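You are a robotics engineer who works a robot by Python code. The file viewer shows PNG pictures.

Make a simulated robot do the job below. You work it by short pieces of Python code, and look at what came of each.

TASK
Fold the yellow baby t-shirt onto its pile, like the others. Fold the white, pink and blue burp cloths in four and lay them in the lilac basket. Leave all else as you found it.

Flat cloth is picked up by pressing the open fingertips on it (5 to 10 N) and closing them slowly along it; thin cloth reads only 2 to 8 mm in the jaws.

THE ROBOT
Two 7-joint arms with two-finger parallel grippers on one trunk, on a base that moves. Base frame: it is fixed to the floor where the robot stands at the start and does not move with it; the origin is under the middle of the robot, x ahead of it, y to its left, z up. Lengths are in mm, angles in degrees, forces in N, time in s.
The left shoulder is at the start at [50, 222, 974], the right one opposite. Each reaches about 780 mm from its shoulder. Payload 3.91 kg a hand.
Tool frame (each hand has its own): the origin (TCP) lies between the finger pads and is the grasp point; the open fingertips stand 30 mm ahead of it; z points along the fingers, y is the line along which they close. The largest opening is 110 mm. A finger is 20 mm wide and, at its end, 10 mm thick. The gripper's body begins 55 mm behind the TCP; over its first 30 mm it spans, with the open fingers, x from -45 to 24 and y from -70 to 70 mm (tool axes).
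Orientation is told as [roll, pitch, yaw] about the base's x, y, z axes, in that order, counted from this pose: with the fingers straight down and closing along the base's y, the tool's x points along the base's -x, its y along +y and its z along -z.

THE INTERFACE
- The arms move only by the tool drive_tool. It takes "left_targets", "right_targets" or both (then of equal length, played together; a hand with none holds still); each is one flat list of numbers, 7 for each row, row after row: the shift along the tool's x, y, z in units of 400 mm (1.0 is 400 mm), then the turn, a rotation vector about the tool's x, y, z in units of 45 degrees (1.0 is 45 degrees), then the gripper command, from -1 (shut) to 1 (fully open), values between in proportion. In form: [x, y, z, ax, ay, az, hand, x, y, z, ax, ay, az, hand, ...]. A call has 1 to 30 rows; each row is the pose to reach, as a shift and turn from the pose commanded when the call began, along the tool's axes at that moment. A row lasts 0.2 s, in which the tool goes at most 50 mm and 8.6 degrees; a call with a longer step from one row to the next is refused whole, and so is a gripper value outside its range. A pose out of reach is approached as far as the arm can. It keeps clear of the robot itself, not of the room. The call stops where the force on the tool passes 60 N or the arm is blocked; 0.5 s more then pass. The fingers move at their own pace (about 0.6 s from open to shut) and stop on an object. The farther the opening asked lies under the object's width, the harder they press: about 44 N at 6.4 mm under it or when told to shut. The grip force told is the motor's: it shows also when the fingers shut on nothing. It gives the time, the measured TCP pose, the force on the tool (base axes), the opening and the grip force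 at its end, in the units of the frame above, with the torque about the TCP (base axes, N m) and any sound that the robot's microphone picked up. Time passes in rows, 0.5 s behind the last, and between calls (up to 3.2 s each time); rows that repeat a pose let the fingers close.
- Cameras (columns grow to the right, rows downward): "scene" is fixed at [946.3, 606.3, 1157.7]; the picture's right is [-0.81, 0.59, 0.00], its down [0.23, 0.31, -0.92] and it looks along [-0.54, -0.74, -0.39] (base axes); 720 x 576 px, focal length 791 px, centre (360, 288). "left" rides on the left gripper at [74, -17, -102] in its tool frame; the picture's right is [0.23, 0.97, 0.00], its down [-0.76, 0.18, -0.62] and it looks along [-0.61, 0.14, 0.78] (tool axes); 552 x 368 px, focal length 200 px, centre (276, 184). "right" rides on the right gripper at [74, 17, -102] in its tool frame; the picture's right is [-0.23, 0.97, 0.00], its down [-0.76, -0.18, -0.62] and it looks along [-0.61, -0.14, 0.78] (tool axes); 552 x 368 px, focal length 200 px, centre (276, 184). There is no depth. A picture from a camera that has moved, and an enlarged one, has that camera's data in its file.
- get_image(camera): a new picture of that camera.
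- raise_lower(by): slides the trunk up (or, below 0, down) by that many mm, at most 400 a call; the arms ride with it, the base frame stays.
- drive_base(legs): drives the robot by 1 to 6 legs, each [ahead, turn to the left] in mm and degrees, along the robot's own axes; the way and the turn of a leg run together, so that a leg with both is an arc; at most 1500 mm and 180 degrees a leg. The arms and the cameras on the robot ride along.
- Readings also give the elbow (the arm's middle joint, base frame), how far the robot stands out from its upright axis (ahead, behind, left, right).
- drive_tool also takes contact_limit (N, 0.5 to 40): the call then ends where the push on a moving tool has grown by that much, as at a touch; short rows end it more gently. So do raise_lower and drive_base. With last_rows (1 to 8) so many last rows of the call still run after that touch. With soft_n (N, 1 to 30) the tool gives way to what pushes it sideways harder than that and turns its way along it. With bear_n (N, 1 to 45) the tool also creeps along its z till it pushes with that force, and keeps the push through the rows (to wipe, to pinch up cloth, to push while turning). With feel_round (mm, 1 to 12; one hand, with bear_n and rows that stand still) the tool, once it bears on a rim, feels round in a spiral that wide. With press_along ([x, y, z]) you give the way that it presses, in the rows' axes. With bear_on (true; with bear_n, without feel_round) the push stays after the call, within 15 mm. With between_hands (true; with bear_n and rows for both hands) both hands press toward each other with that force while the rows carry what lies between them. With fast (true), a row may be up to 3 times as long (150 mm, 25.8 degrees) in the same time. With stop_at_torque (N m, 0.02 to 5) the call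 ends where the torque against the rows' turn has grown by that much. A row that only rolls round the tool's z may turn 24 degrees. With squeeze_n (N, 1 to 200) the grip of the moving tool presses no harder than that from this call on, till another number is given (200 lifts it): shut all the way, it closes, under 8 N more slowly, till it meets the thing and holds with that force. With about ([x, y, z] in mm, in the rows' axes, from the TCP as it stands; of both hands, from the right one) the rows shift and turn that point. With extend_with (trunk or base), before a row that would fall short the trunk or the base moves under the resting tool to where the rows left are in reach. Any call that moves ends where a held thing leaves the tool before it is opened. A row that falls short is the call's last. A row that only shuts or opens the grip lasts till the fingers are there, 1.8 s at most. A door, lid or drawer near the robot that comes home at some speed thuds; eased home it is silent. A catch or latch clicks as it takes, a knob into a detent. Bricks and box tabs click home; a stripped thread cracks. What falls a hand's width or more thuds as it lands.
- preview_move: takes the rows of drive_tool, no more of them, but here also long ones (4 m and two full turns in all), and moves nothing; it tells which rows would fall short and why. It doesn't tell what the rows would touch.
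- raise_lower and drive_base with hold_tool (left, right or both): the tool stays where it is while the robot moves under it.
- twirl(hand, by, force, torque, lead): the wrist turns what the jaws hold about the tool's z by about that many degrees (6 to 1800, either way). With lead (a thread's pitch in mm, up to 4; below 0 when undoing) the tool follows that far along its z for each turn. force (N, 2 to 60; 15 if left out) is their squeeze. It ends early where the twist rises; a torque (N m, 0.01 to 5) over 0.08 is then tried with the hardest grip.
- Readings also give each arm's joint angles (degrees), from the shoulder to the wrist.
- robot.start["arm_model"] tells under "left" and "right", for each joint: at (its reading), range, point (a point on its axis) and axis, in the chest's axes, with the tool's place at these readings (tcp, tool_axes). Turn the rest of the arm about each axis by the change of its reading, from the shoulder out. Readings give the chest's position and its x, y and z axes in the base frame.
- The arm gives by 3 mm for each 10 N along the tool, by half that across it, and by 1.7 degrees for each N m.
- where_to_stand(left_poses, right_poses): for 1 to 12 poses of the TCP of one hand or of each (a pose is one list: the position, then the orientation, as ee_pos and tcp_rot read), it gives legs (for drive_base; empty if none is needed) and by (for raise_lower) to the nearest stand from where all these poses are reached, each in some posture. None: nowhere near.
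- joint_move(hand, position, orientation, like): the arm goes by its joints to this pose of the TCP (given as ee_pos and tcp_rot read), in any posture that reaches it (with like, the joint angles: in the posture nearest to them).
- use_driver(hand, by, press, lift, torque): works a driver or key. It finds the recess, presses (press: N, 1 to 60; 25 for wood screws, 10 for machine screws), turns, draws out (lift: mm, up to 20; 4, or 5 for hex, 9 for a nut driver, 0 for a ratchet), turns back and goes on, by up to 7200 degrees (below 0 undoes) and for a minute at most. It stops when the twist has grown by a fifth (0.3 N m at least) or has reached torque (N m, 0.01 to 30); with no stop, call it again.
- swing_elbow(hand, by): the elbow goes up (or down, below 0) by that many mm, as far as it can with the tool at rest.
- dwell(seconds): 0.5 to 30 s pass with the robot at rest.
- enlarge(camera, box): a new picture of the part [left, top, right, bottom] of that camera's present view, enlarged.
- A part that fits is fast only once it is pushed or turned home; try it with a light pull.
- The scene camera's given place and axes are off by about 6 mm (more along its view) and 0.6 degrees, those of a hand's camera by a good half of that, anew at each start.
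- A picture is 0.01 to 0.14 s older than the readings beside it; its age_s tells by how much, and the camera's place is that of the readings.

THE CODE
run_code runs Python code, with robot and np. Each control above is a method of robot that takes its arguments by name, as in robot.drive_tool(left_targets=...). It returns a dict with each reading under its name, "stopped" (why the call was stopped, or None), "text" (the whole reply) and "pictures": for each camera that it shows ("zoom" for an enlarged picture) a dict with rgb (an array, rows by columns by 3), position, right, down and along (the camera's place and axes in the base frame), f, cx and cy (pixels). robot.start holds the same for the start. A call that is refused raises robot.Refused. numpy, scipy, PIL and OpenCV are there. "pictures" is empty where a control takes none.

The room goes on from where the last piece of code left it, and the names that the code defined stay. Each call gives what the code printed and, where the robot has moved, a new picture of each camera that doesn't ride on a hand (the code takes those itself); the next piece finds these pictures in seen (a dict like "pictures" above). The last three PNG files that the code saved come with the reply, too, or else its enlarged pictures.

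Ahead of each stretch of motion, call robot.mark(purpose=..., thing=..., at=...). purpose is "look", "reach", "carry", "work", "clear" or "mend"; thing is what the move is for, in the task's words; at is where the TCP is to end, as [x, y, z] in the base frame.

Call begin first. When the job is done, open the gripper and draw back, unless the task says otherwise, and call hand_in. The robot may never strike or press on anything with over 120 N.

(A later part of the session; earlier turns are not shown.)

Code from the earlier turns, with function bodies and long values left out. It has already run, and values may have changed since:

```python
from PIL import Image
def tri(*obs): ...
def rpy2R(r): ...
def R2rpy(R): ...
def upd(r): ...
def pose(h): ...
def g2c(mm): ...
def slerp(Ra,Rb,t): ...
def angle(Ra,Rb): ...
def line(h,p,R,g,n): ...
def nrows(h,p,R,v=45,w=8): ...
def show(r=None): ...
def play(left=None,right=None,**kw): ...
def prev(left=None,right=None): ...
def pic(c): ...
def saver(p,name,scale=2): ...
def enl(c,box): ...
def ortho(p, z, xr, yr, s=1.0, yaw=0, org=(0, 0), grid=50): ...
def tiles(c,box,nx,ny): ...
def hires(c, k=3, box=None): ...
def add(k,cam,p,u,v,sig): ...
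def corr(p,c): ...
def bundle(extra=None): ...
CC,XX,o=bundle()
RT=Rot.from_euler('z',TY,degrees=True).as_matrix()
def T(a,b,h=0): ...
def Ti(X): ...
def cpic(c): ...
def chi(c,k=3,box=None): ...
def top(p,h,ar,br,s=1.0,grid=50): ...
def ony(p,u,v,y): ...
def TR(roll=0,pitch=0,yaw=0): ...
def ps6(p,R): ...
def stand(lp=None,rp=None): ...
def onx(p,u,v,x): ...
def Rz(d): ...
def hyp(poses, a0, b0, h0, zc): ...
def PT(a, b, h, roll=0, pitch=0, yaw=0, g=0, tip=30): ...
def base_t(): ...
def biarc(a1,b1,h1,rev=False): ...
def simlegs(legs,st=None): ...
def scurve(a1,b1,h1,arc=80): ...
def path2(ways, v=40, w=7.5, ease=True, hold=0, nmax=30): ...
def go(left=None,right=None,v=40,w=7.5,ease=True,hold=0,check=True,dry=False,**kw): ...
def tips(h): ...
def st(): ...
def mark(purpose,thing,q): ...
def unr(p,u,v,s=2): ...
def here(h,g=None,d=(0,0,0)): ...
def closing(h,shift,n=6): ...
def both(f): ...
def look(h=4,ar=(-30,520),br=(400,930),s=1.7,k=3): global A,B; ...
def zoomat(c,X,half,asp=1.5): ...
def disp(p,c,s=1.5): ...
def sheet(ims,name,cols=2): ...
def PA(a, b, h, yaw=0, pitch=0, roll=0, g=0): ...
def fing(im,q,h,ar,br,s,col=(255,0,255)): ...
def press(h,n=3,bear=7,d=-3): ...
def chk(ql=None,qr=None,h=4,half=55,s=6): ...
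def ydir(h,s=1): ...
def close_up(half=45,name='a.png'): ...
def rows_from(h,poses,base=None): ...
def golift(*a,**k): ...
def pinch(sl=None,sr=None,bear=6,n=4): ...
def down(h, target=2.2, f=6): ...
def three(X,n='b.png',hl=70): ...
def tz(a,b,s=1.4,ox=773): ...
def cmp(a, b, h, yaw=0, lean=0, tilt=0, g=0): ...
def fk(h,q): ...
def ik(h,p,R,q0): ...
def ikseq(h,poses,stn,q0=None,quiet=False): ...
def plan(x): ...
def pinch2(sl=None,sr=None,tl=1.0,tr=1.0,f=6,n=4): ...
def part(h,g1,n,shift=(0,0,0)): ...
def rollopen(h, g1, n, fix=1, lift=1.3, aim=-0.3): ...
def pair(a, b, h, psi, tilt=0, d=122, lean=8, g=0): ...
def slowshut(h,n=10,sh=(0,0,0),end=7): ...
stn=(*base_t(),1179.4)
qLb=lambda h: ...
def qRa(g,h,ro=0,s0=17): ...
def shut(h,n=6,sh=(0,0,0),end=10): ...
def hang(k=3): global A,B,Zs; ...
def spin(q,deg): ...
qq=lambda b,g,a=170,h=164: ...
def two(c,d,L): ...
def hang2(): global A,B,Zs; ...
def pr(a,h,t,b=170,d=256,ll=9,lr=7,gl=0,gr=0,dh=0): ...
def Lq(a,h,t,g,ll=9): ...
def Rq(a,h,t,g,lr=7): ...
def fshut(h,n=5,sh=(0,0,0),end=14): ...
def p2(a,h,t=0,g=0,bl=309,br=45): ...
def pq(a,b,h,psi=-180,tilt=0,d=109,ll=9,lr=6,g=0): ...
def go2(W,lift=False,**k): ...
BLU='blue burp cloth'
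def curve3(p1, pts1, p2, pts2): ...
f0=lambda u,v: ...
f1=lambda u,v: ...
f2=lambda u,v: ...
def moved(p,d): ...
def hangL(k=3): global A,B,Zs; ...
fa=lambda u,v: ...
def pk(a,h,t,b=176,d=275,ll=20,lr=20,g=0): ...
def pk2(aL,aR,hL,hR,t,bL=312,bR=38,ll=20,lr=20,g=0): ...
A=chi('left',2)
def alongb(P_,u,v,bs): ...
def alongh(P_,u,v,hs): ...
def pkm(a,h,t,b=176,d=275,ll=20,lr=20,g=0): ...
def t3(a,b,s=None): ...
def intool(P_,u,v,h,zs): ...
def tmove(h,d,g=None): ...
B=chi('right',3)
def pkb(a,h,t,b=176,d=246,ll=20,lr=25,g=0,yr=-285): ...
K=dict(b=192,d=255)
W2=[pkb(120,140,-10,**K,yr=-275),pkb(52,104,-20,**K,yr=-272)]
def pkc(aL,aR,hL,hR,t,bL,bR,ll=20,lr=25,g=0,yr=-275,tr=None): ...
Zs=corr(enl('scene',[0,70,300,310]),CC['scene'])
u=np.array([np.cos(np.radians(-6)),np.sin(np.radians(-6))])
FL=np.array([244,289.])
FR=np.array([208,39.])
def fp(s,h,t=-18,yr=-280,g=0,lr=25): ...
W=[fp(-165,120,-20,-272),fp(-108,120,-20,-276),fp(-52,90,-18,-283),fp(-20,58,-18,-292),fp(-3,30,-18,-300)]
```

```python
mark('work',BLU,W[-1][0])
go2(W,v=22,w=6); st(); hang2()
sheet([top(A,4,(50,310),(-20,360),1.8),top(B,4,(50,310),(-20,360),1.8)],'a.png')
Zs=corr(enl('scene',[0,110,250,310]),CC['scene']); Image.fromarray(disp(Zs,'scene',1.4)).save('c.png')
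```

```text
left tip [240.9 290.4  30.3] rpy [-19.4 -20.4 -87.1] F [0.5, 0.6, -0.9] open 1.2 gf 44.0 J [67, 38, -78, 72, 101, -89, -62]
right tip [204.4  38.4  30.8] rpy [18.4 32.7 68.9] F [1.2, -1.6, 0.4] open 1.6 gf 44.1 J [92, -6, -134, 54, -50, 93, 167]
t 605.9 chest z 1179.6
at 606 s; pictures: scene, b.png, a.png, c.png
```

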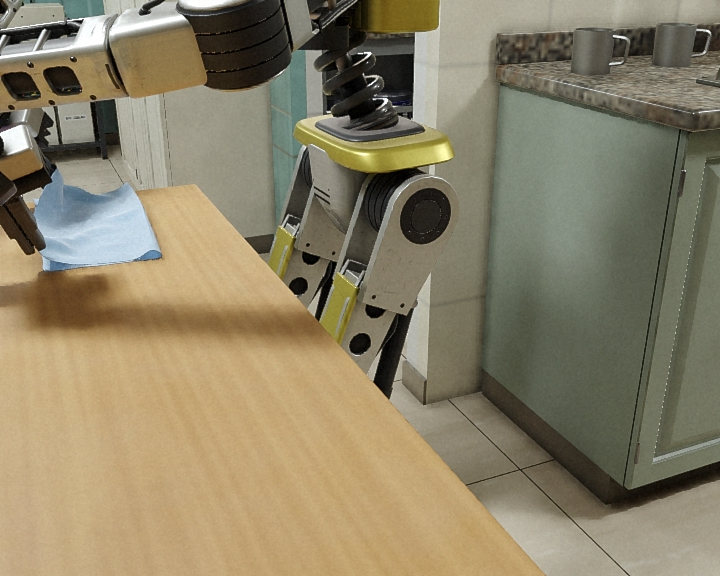

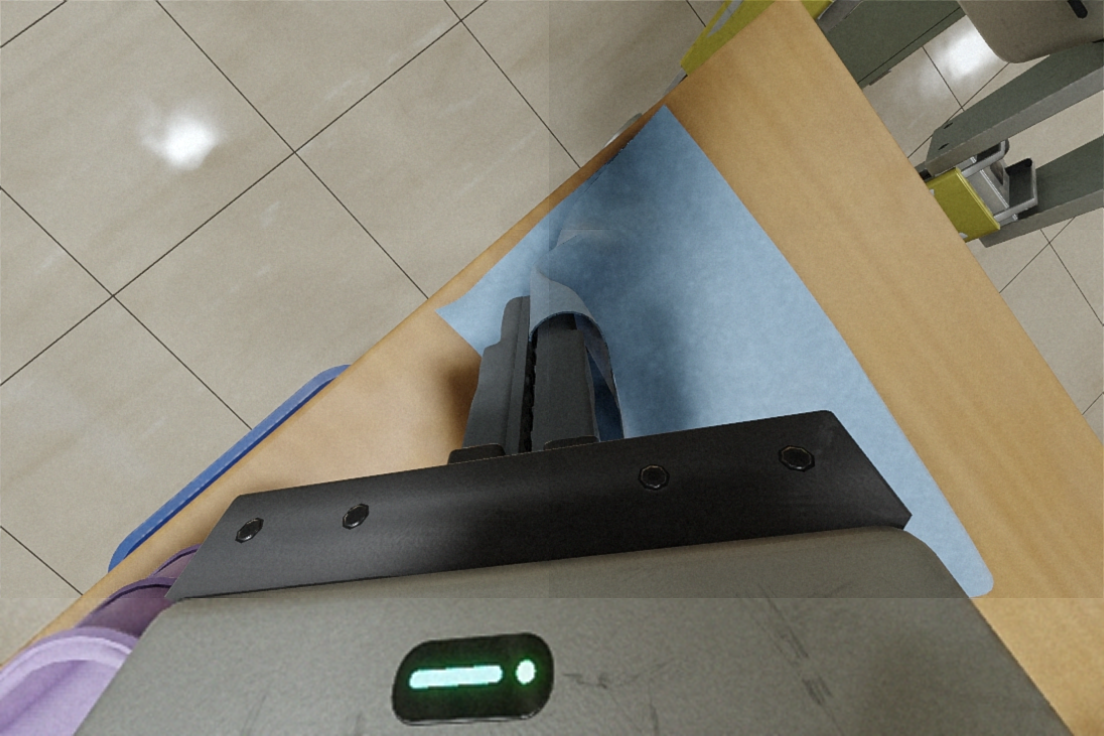

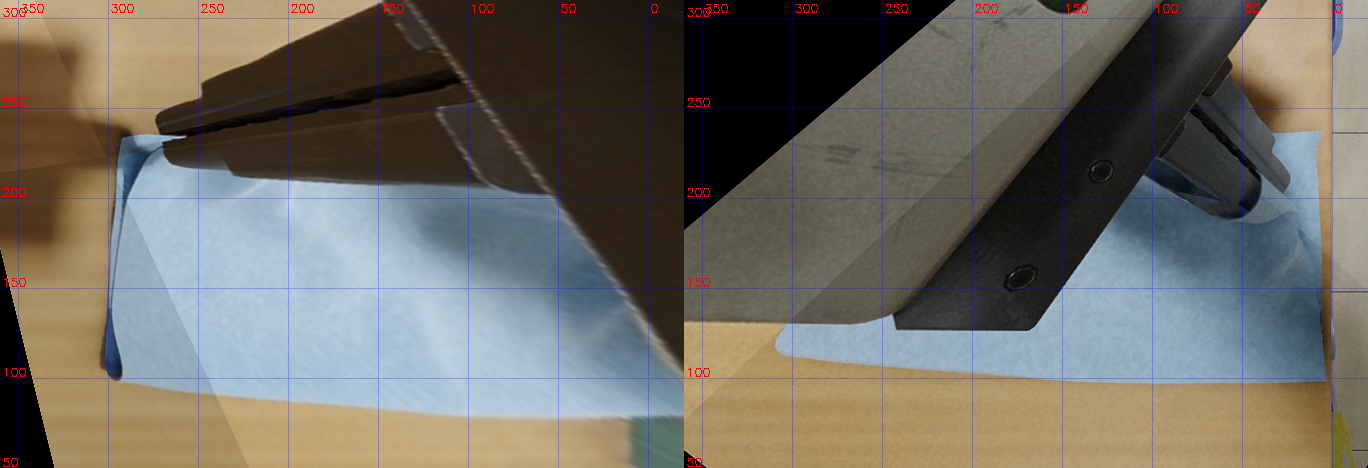

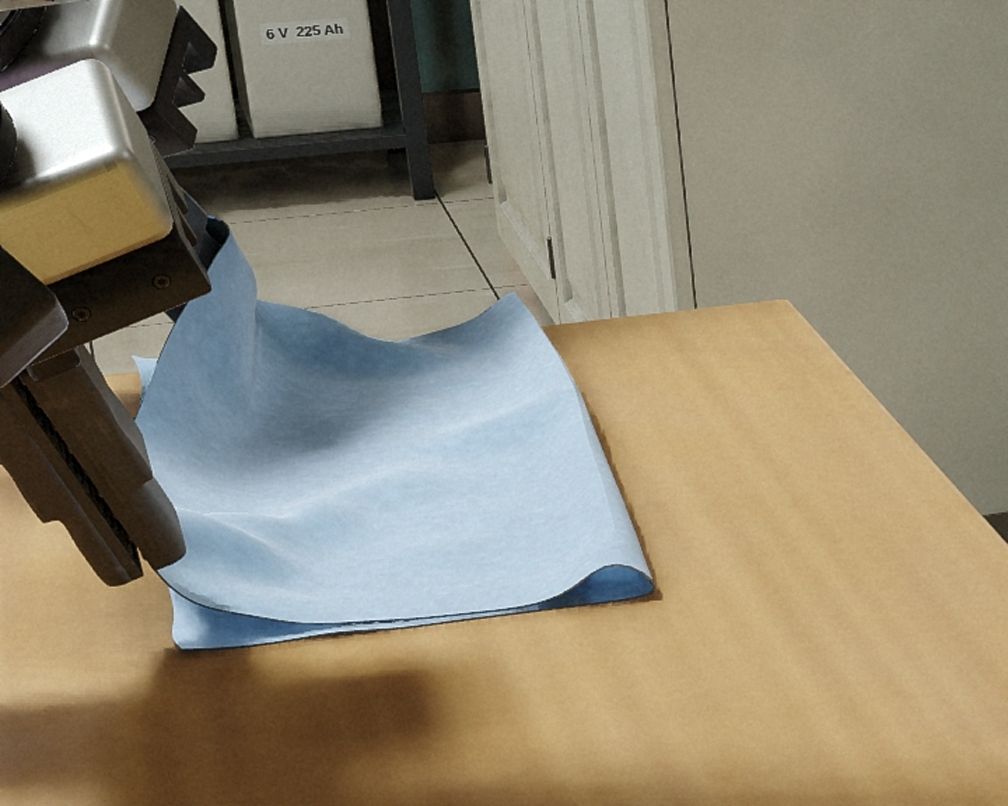

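```python
def onh(P_,u,v,h): return alongh(P_,u,v,(h,))[0]
print('low corner',onh(Zs,178/1.4,649/1.4,1),'fold',alongb(Zs,654/1.4,585/1.4,(300,)))
lo=[(178,649),(300,637),(430,622),(540,609),(620,599),(648,595),(654,585)]
up=[(654,585),(640,570),(615,565),(590,574),(560,595),(530,605),(430,617),(320,623),(250,618),(200,604),(165,582),(143,555)]
for nm,c in(('lo',lo),('up',up)):
    P_=np.array([alongb(Zs,u/1.4,v/1.4,(b,))[0] for (u,v),b in zip(c,np.linspace(294,303,len(c)) if nm=='lo' else np.linspace(303,293,len(c)))]); print(nm,P_.tolist(),np.linalg.norm(np.diff(P_,axis=0),axis=1).sum())
print('right far corner',tri((Zs,133/1.4,357/1.4),(B,437,312))[0].round(), Ti(tri((Zs,133/1.4,357/1.4),(B,437,312))[0]))
print('right fold',Ti(tri((Zs,514/1.4,294/1.4),(B,666,106))[0]))
close_up(45)
```

```text
low corner [238.5 285.6   1. ] fold [array([109., 300.,   5.])]
lo [[239.0, 294.0, 4.0], [207.0, 296.0, 3.0], [172.0, 297.0, 3.0], [141.0, 298.0, 2.0], [119.0, 300.0, 2.0], [111.0, 302.0, 3.0], [109.0, 303.0, 6.0]] 132.26355724714642
up [[109.0, 303.0, 6.0], [113.0, 302.0, 11.0], [119.0, 301.0, 13.0], [127.0, 300.0, 11.0], [135.0, 299.0, 6.0], [144.0, 298.0, 4.0], [172.0, 298.0, 4.0], [201.0, 297.0, 7.0], [219.0, 296.0, 11.0], [231.0, 295.0, 17.0], [239.0, 294.0, 24.0], [243.0, 293.0, 32.0]] 148.7197321781137
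right far corner [ 690. -533.  828.] [235.8   7.5   8.3]
right fold [103.7   5.7  14.2]
at 606 s; pictures: a.png
```

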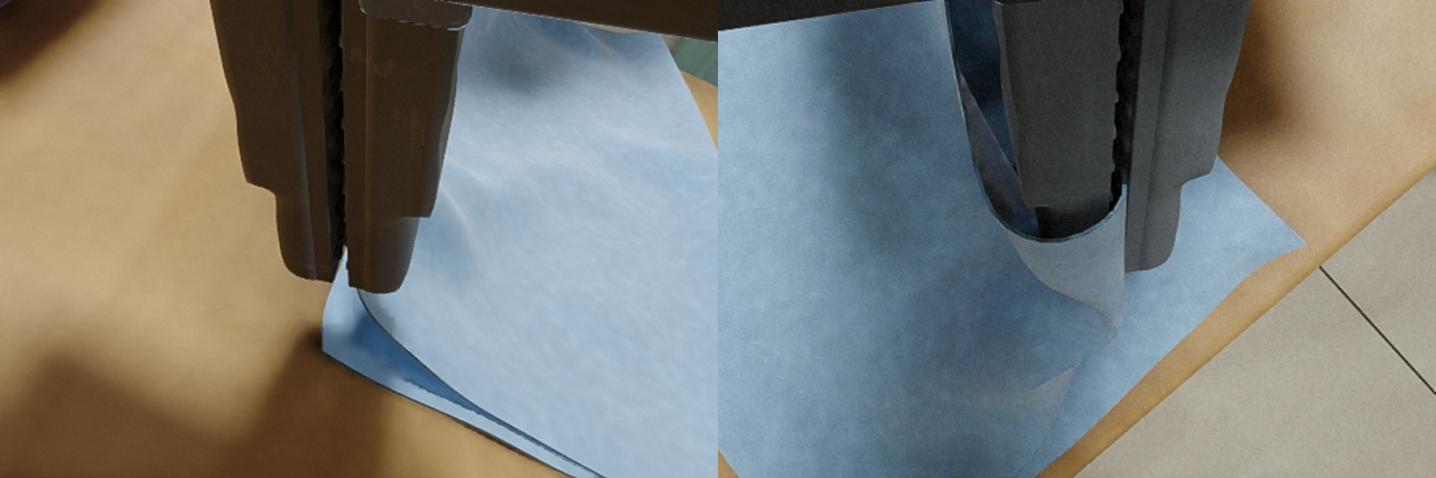

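```python
def fq(L,R_,t=-18,yr=-295,g=0,lr=25): return cmp(*L,-90,-20,t,g),cmp(*R_,yr,lr,t,g)
W=[fq((208,292,62),(196,40,48),yr=-297),fq((178,295,80),(186,42,60),yr=-294),fq((200,294,48),(196,41,44),yr=-297),fq((214,293,20),(205,40,26),yr=-300)]
for l,r_ in W: print(np.linalg.norm(l[0]+30*l[1][:,2]-r_[0]-30*r_[1][:,2]).round(),end=' ')
mark('mend',BLU,W[-1][0])
go2(W,v=16,w=6); st(); hang2()
sheet([top(A,4,(50,310),(-20,360),1.8),top(B,4,(50,310),(-20,360),1.8)],'a.png')
Zs=corr(enl('scene',[0,110,250,310]),CC['scene']); Image.fromarray(disp(Zs,'scene',1.4)).save('c.png')
```

```text
253.0 254.0 253.0 253.0 left tip [214.6 293.2  18.9] rpy [-18.9 -18.9 -83.5] F [0.0, -0.3, 0.4] open 1.2 gf 43.8 J [64, 43, -77, 82, 98, -86, -55]
right tip [205.7  40.4  25.8] rpy [18.7 32.6 69.3] F [1.0, 0.5, -0.5] open 1.6 gf 43.8 J [91, -7, -134, 53, -50, 93, 166]
t 608.7 chest z 1179.5
at 609 s; pictures: scene, b.png, a.png, c.png
```

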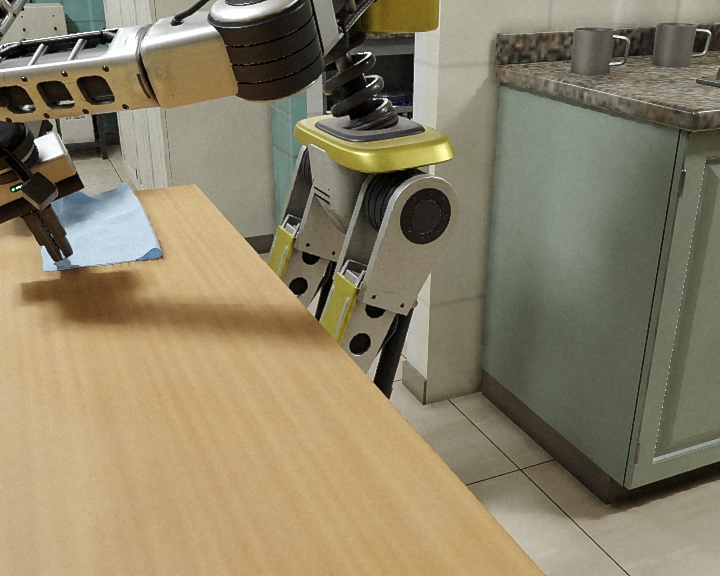

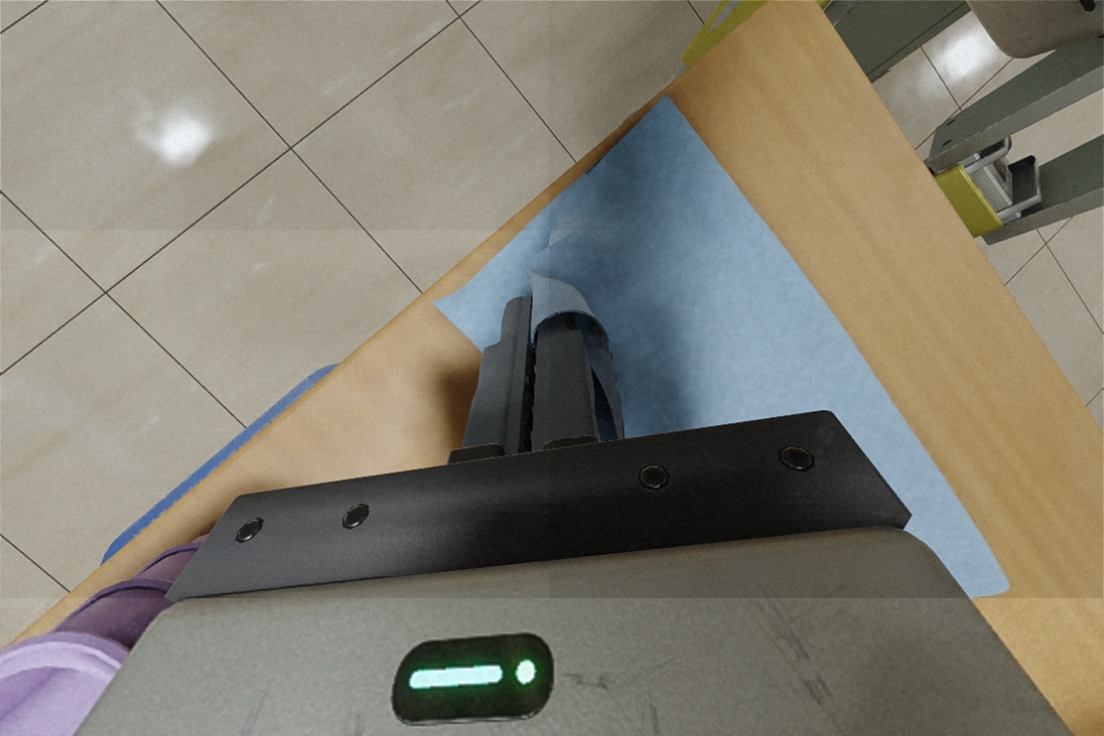

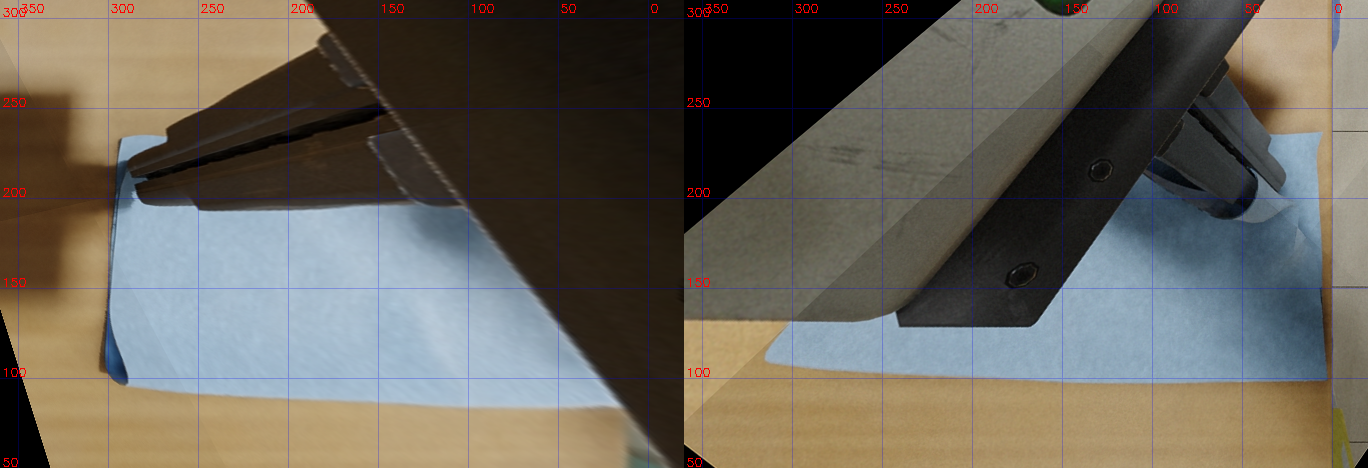

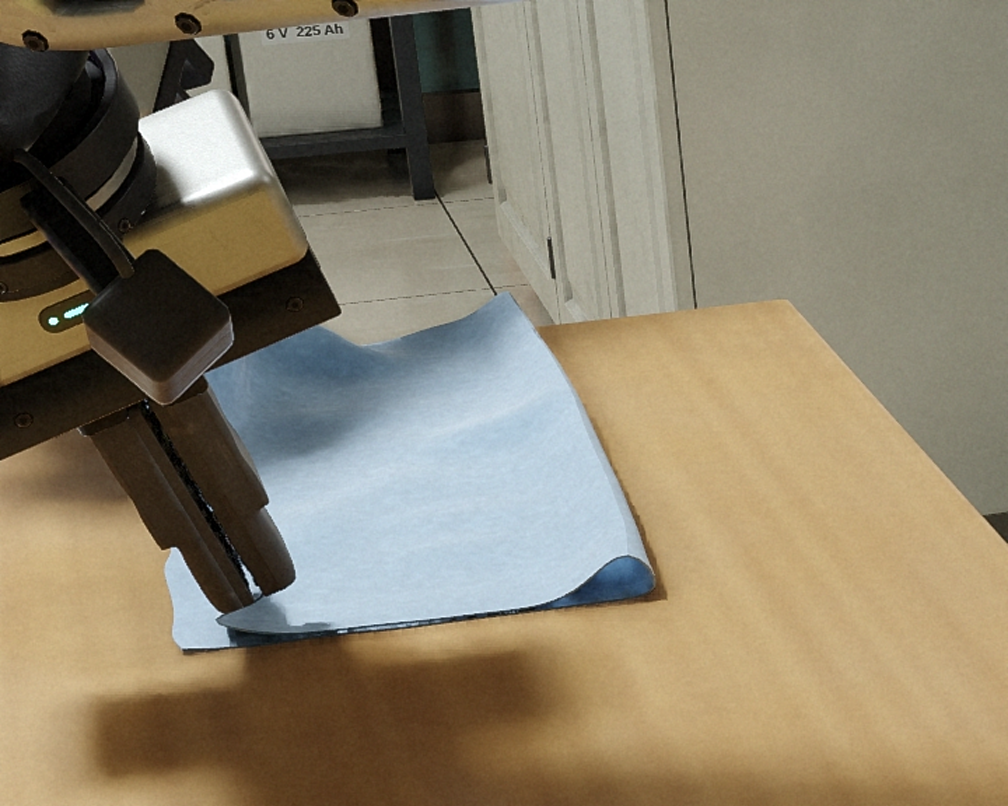

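```python
p,R=pose('right'); y=R[:,1]*np.sign((RT.T@R[:,1])[0]); print((RT.T@y).round(2))
yh=y.copy(); yh[2]=0; yh/=np.linalg.norm(yh)
Lr=[cmp(224,293,19,-90,-20,-18,0),cmp(236,292,17,-90,-20,-18,0),cmp(243,291,13,-90,-20,-18,0),cmp(246,291,13,-90,-20,-18,12),cmp(251,291,15,-90,-20,-18,24),cmp(257,291,19,-90,-20,-18,32),cmp(262,291,28,-90,-20,-16,38)]
f=RT@np.array([1.,0,0]); up=np.array([0,0,1.])
Rr=[(p+f*2+up*1,R,0),(p+f*4+up*2,R,0),(p+f*5+up*2,R,0),(p+f*5+up*2+y*7,R,14),(p+f*5+up*2+y*15,R,30),(p+f*5+up*3+y*22,R,44),(p+f*5+up*4+y*27,R,54)]
for q in Rr[-1:]:
    for sgn in(1,-1): print(Ti(q[0]+30*R[:,2]+sgn*y*(q[2]/2+8)))
mark('clear',BLU,Lr[-1])
play(left=Lr,right=Rr); st(); hang2()
Zs=corr(enl('scene',[0,110,250,310]),CC['scene']); Image.fromarray(disp(Zs,'scene',1.4)).save('c.png')
close_up(55)
```

```text
[ 0.83 -0.5  -0.27]
[261.9   9.7  13. ]
[204.1  44.4  31.9]
left tip [261.8 290.7  28.7] rpy [-17.  -19.2 -84.2] F [-1.0, 1.2, 0.7] open 38.4 gf 0.0 J [68, 36, -77, 69, 99, -87, -60]
right tip [233.1  26.5  23. ] rpy [18.8 32.9 68.9] F [0.2, 0.2, -0.8] open 54.6 gf 0.1 J [86, -7, -132, 41, -54, 98, 160]
t 610.7 chest z 1180.0
at 611 s; pictures: scene, b.png, c.png, a.png
```

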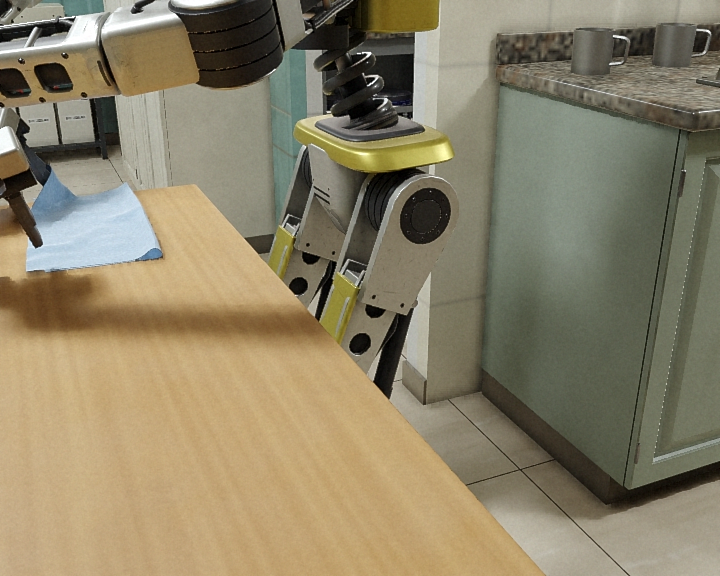

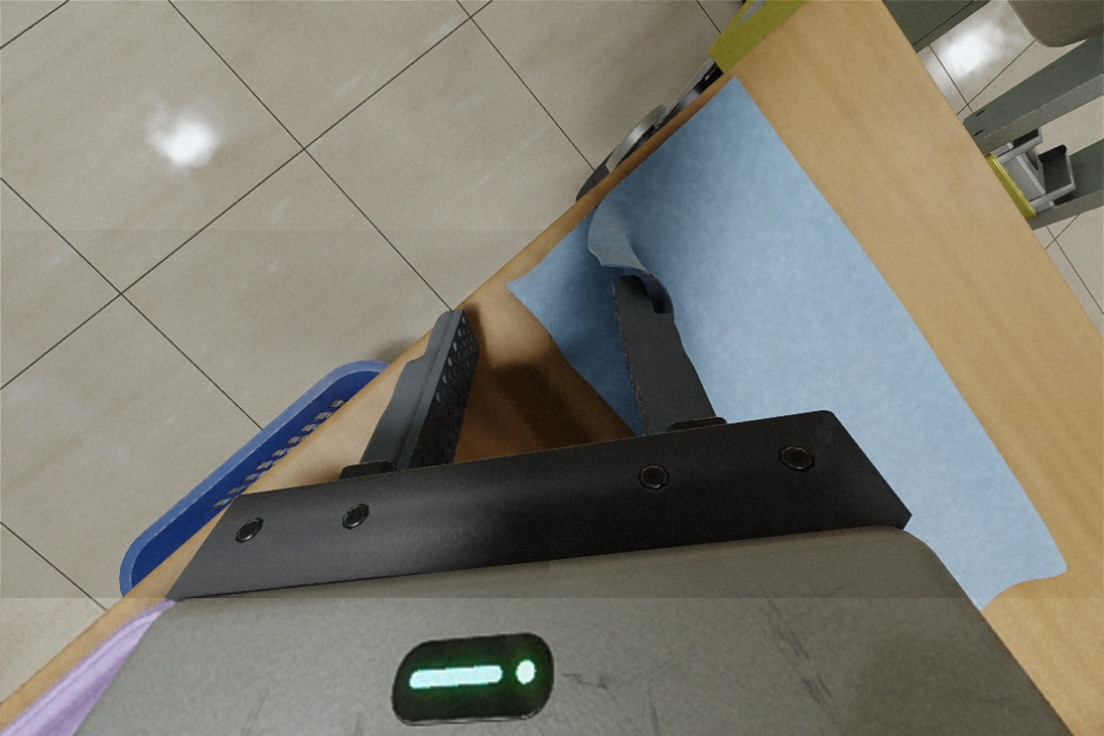

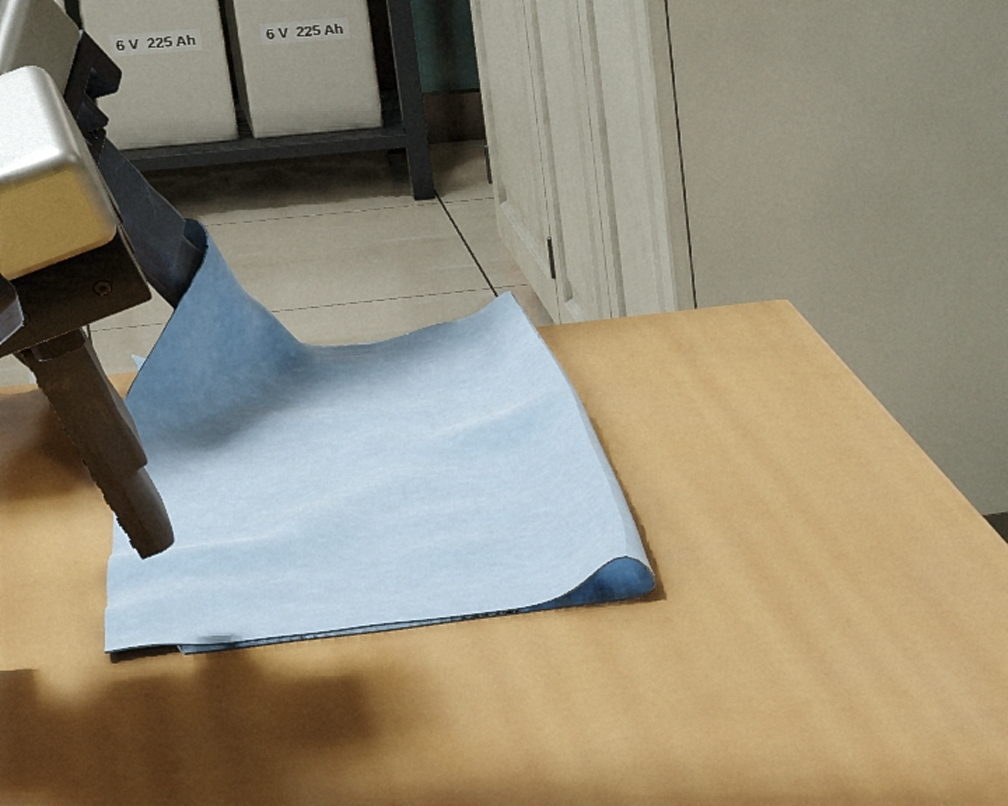

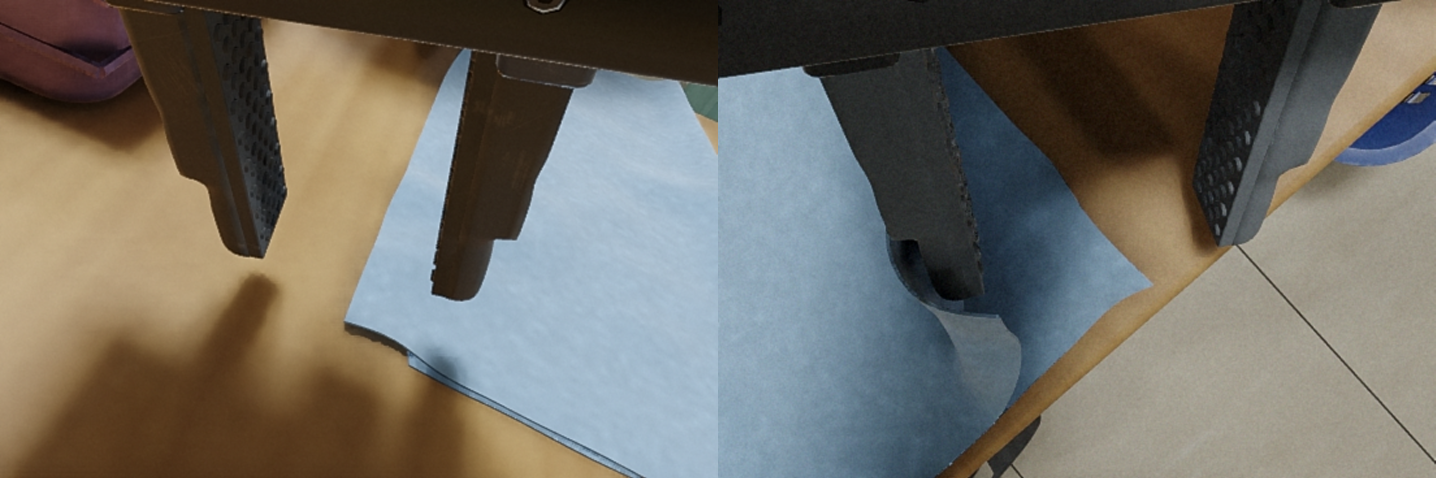

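```python
p,R=pose('right'); dirn=RT@np.array([0.8,-0.6,0])
Rr=[(p+dirn*s-up*dz,R,g) for s,dz,g in((4,1,46),(10,3,38),(18,5,30),(28,6,24),(40,6,24),(52,2,24),(58,-14,28),(58,-40,34))]
Lr=[cmp(262,290-k*3,29+k*9,-90,-20+k,-16+k,38) for k in range(1,9)]
mark('clear',BLU,Rr[-1])
play(left=Lr,right=Rr); st(); hang2()
Zs=corr(enl('scene',[0,110,250,310]),CC['scene']); Image.fromarray(disp(Zs,'scene',1.4)).save('c.png')
sheet([top(A,4,(50,310),(-20,360),1.8),top(B,4,(50,310),(-20,360),1.8)],'a.png')
```

```text
left tip [262.  266.2 101.2] rpy [ -8.4 -12.  -88.3] F [-0.8, 0.4, -0.6] open 38.4 gf 0.0 J [76, 37, -77, 84, 93, -91, -46]
right tip [279.6  -7.6  63.1] rpy [18.5 32.7 69. ] F [2.2, -0.3, -1.1] open 34.4 gf 0.1 J [85, -7, -124, 27, -64, 108, 150]
t 612.8 chest z 1180.4
at 613 s; pictures: scene, b.png, c.png, a.png
```

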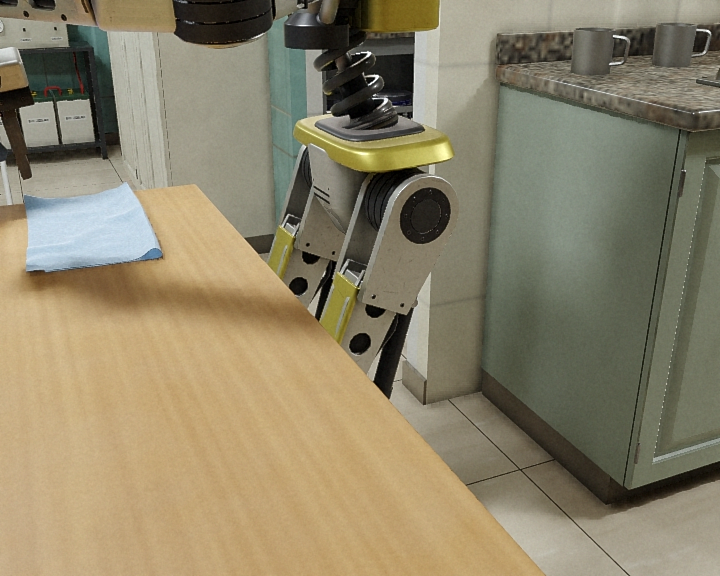

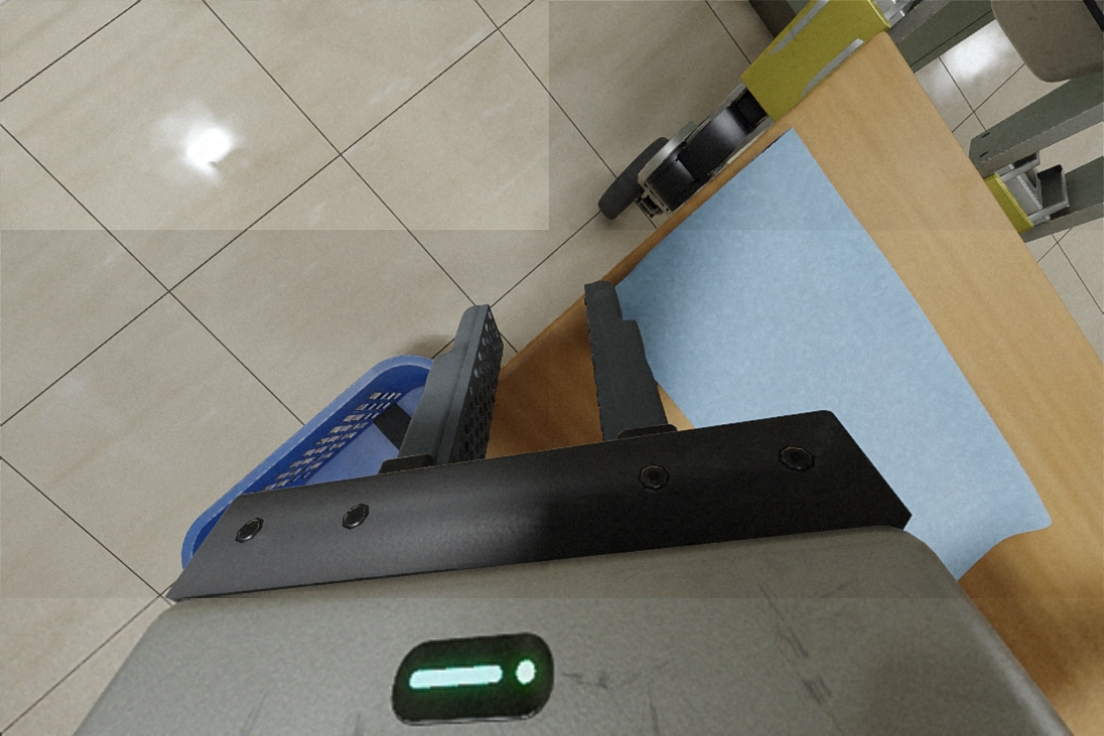

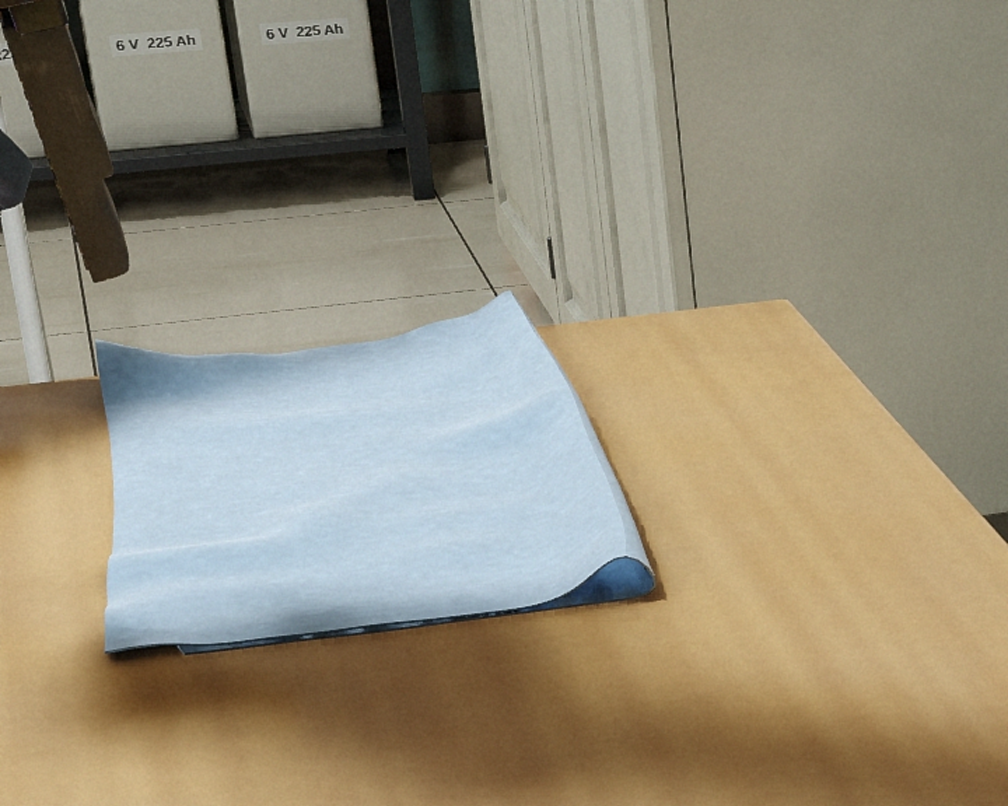

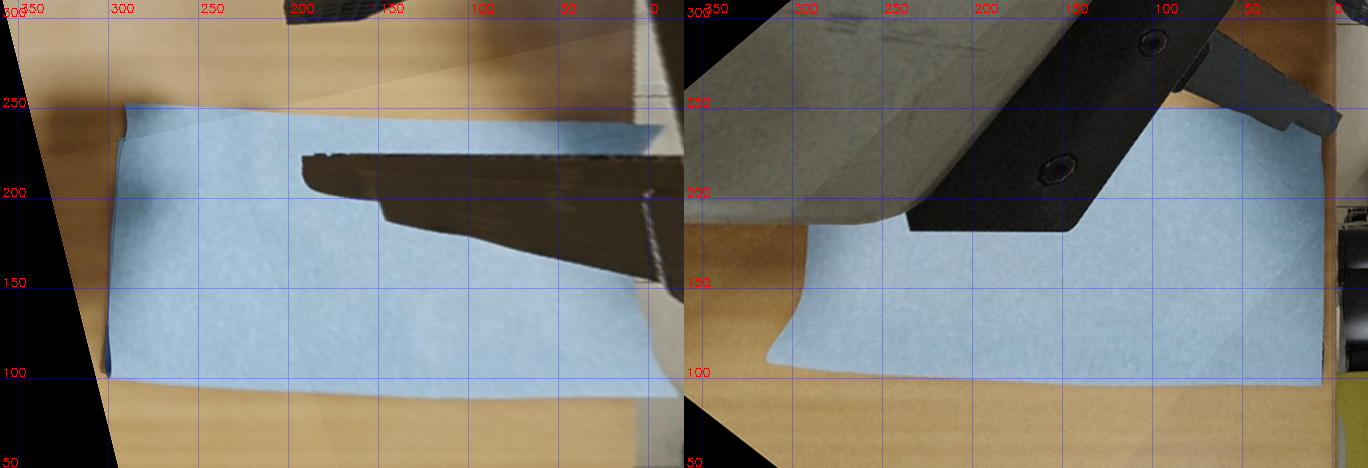

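```python
PS=-182.5
qL,qR=pq(165,151.5,40,PS,0,g=54)
WL=[cmp(243,220,90,-150,-9,0,50),qL]; WR=[cmp(135,40,85,-225,10,-5,46),qR]
WL=[cmp(255,250,100,-115,-10,-4,44)]+WL; WR=[cmp(215,5,85,-265,18,-12,40)]+WR
ikseq('right',WR,stn); ikseq('left',WL,stn)
go(left=WL,right=WR,dry=True)
```

```text
right 0 [215.   5.  85.] [ 100   14 -117   87  -75   87  153] 
  right 1 [135.  40.  85.] [  99   21 -110  117  -91   78  142] 
  right 2 [111. 154.  40.] [  89    3 -109  107 -102   74  112] 
  left 0 [255. 250. 100.] [ 82  35 -86  85  95 -88 -68] 
  left 1 [243. 220.  90.] [ 85  30 -93  87  95 -86 -96] 
  left 2 [219. 149.  40.] [  82   16  -98   83   92  -83 -119] 
PREVIEW (20 rows): every row is in reach
at 613 s; pictures: scene
```

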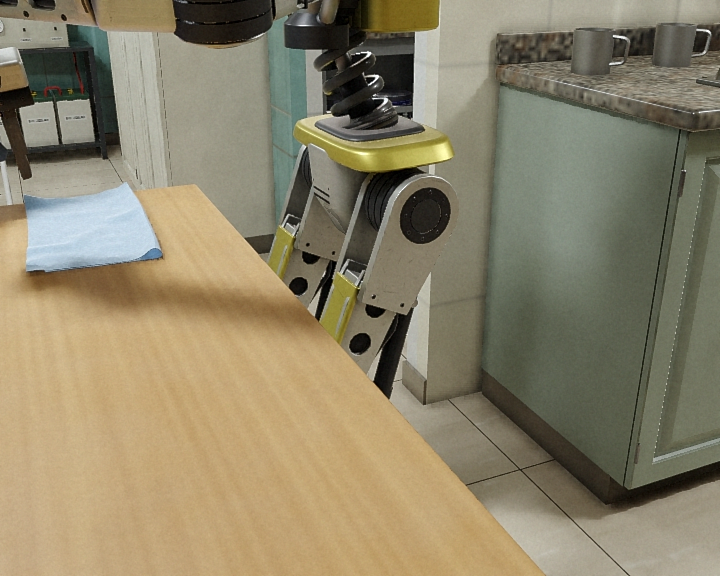

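```python
mark('reach',BLU,qL)
go(left=WL,right=WR,v=40,w=8); st()
A=chi('left',3); B=chi('right',3)
sheet([top(A,3,(70,290),(-20,330),1.95),top(B,3,(70,290),(-20,330),1.95)],'a.png')
Z=zoomat('left',T(235,150,3),50); Image.fromarray(disp(Z,'left',1.8)).save('b.png')
Zs=corr(enl('scene',[0,110,250,310]),CC['scene']); Image.fromarray(disp(Zs,'scene',1.4)).save('c.png')
```

```text
left tip [219.3 149.   39.7] rpy [  0.   -8.8 177.5] F [0.4, 0.1, 0.9] open 53.3 gf 0.0 J [74, 17, -87, 84, 83, -91, -119]
right tip [110.5 154.1  39.5] rpy [  0.2   6.2 177.4] F [-0.9, -0.9, -0.6] open 54.2 gf 0.0 J [97, 0, -116, 107, -97, 66, 114]
t 616.8 chest z 1179.3
at 617 s; pictures: scene, a.png, b.png, c.png
```

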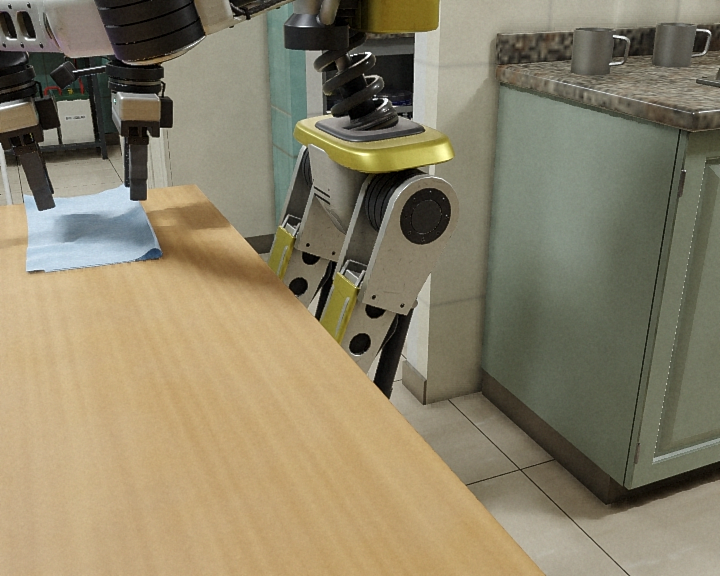

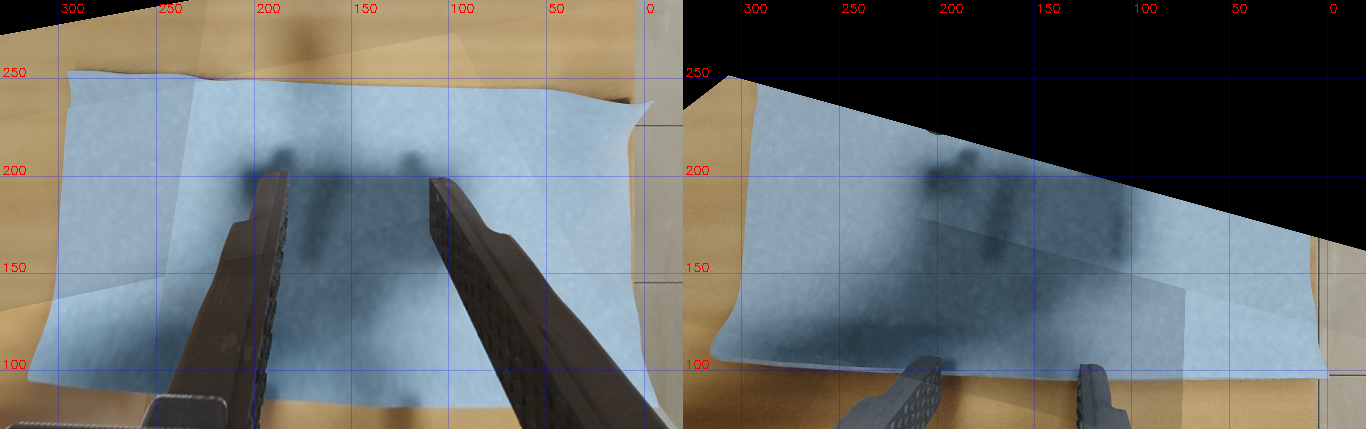

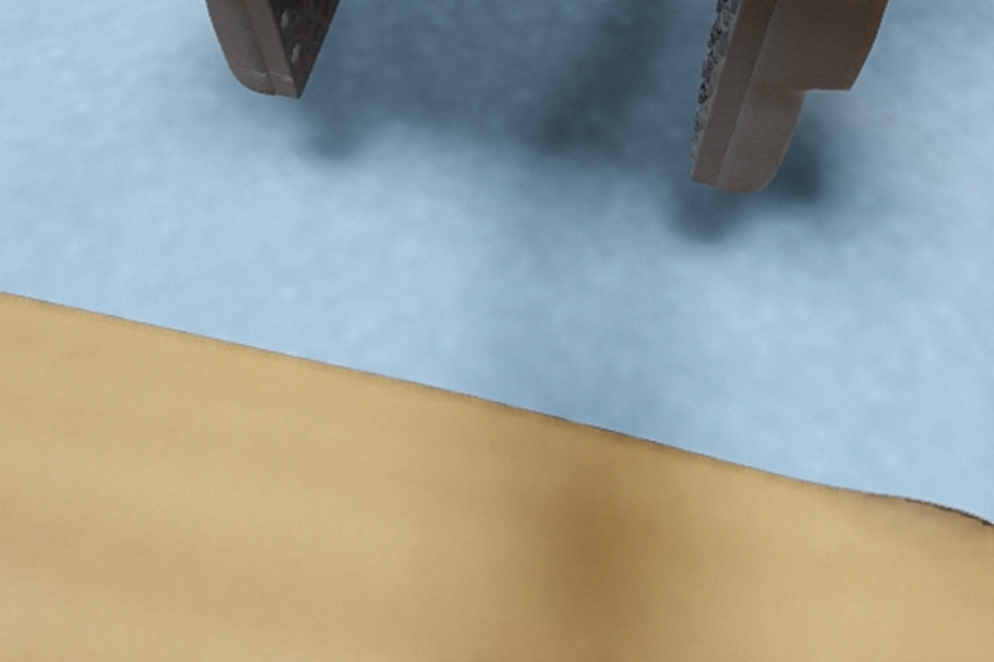

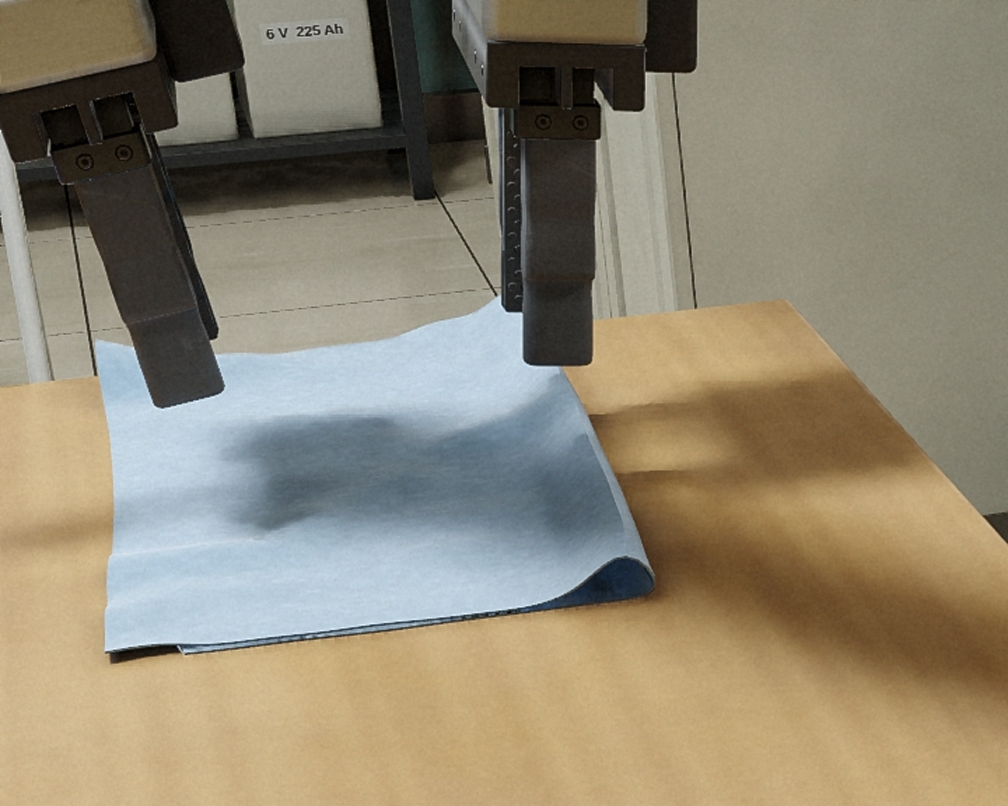

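```python
DB=dict(d=108,ll=8,lr=6)
W=[pq(164,153,12,-182,0,g=54,**DB),pq(164,153,0.0,-182,0,g=54,**DB)]
mark('reach',BLU,W[-1][0])
go2(W,v=12,w=6); st()
Zs=corr(enl('scene',[0,110,250,310]),CC['scene']); Image.fromarray(disp(Zs,'scene',1.4)).save('c.png')
close_up(60)
```

```text
left tip [218.2 151.3   3.1] rpy [  0.   -7.9 177.9] F [-0.7, 1.0, 4.9] open 53.3 gf 0.1 J [70, 17, -89, 82, 79, -87, -120]
right tip [109.9 154.5   2.2] rpy [  0.    5.8 177.9] F [0.6, -2.2, 11.4] open 54.2 gf 0.0 J [93, -2, -120, 104, -101, 62, 114]
t 618.0 chest z 1179.6
at 618 s; pictures: scene, c.png, a.png
```

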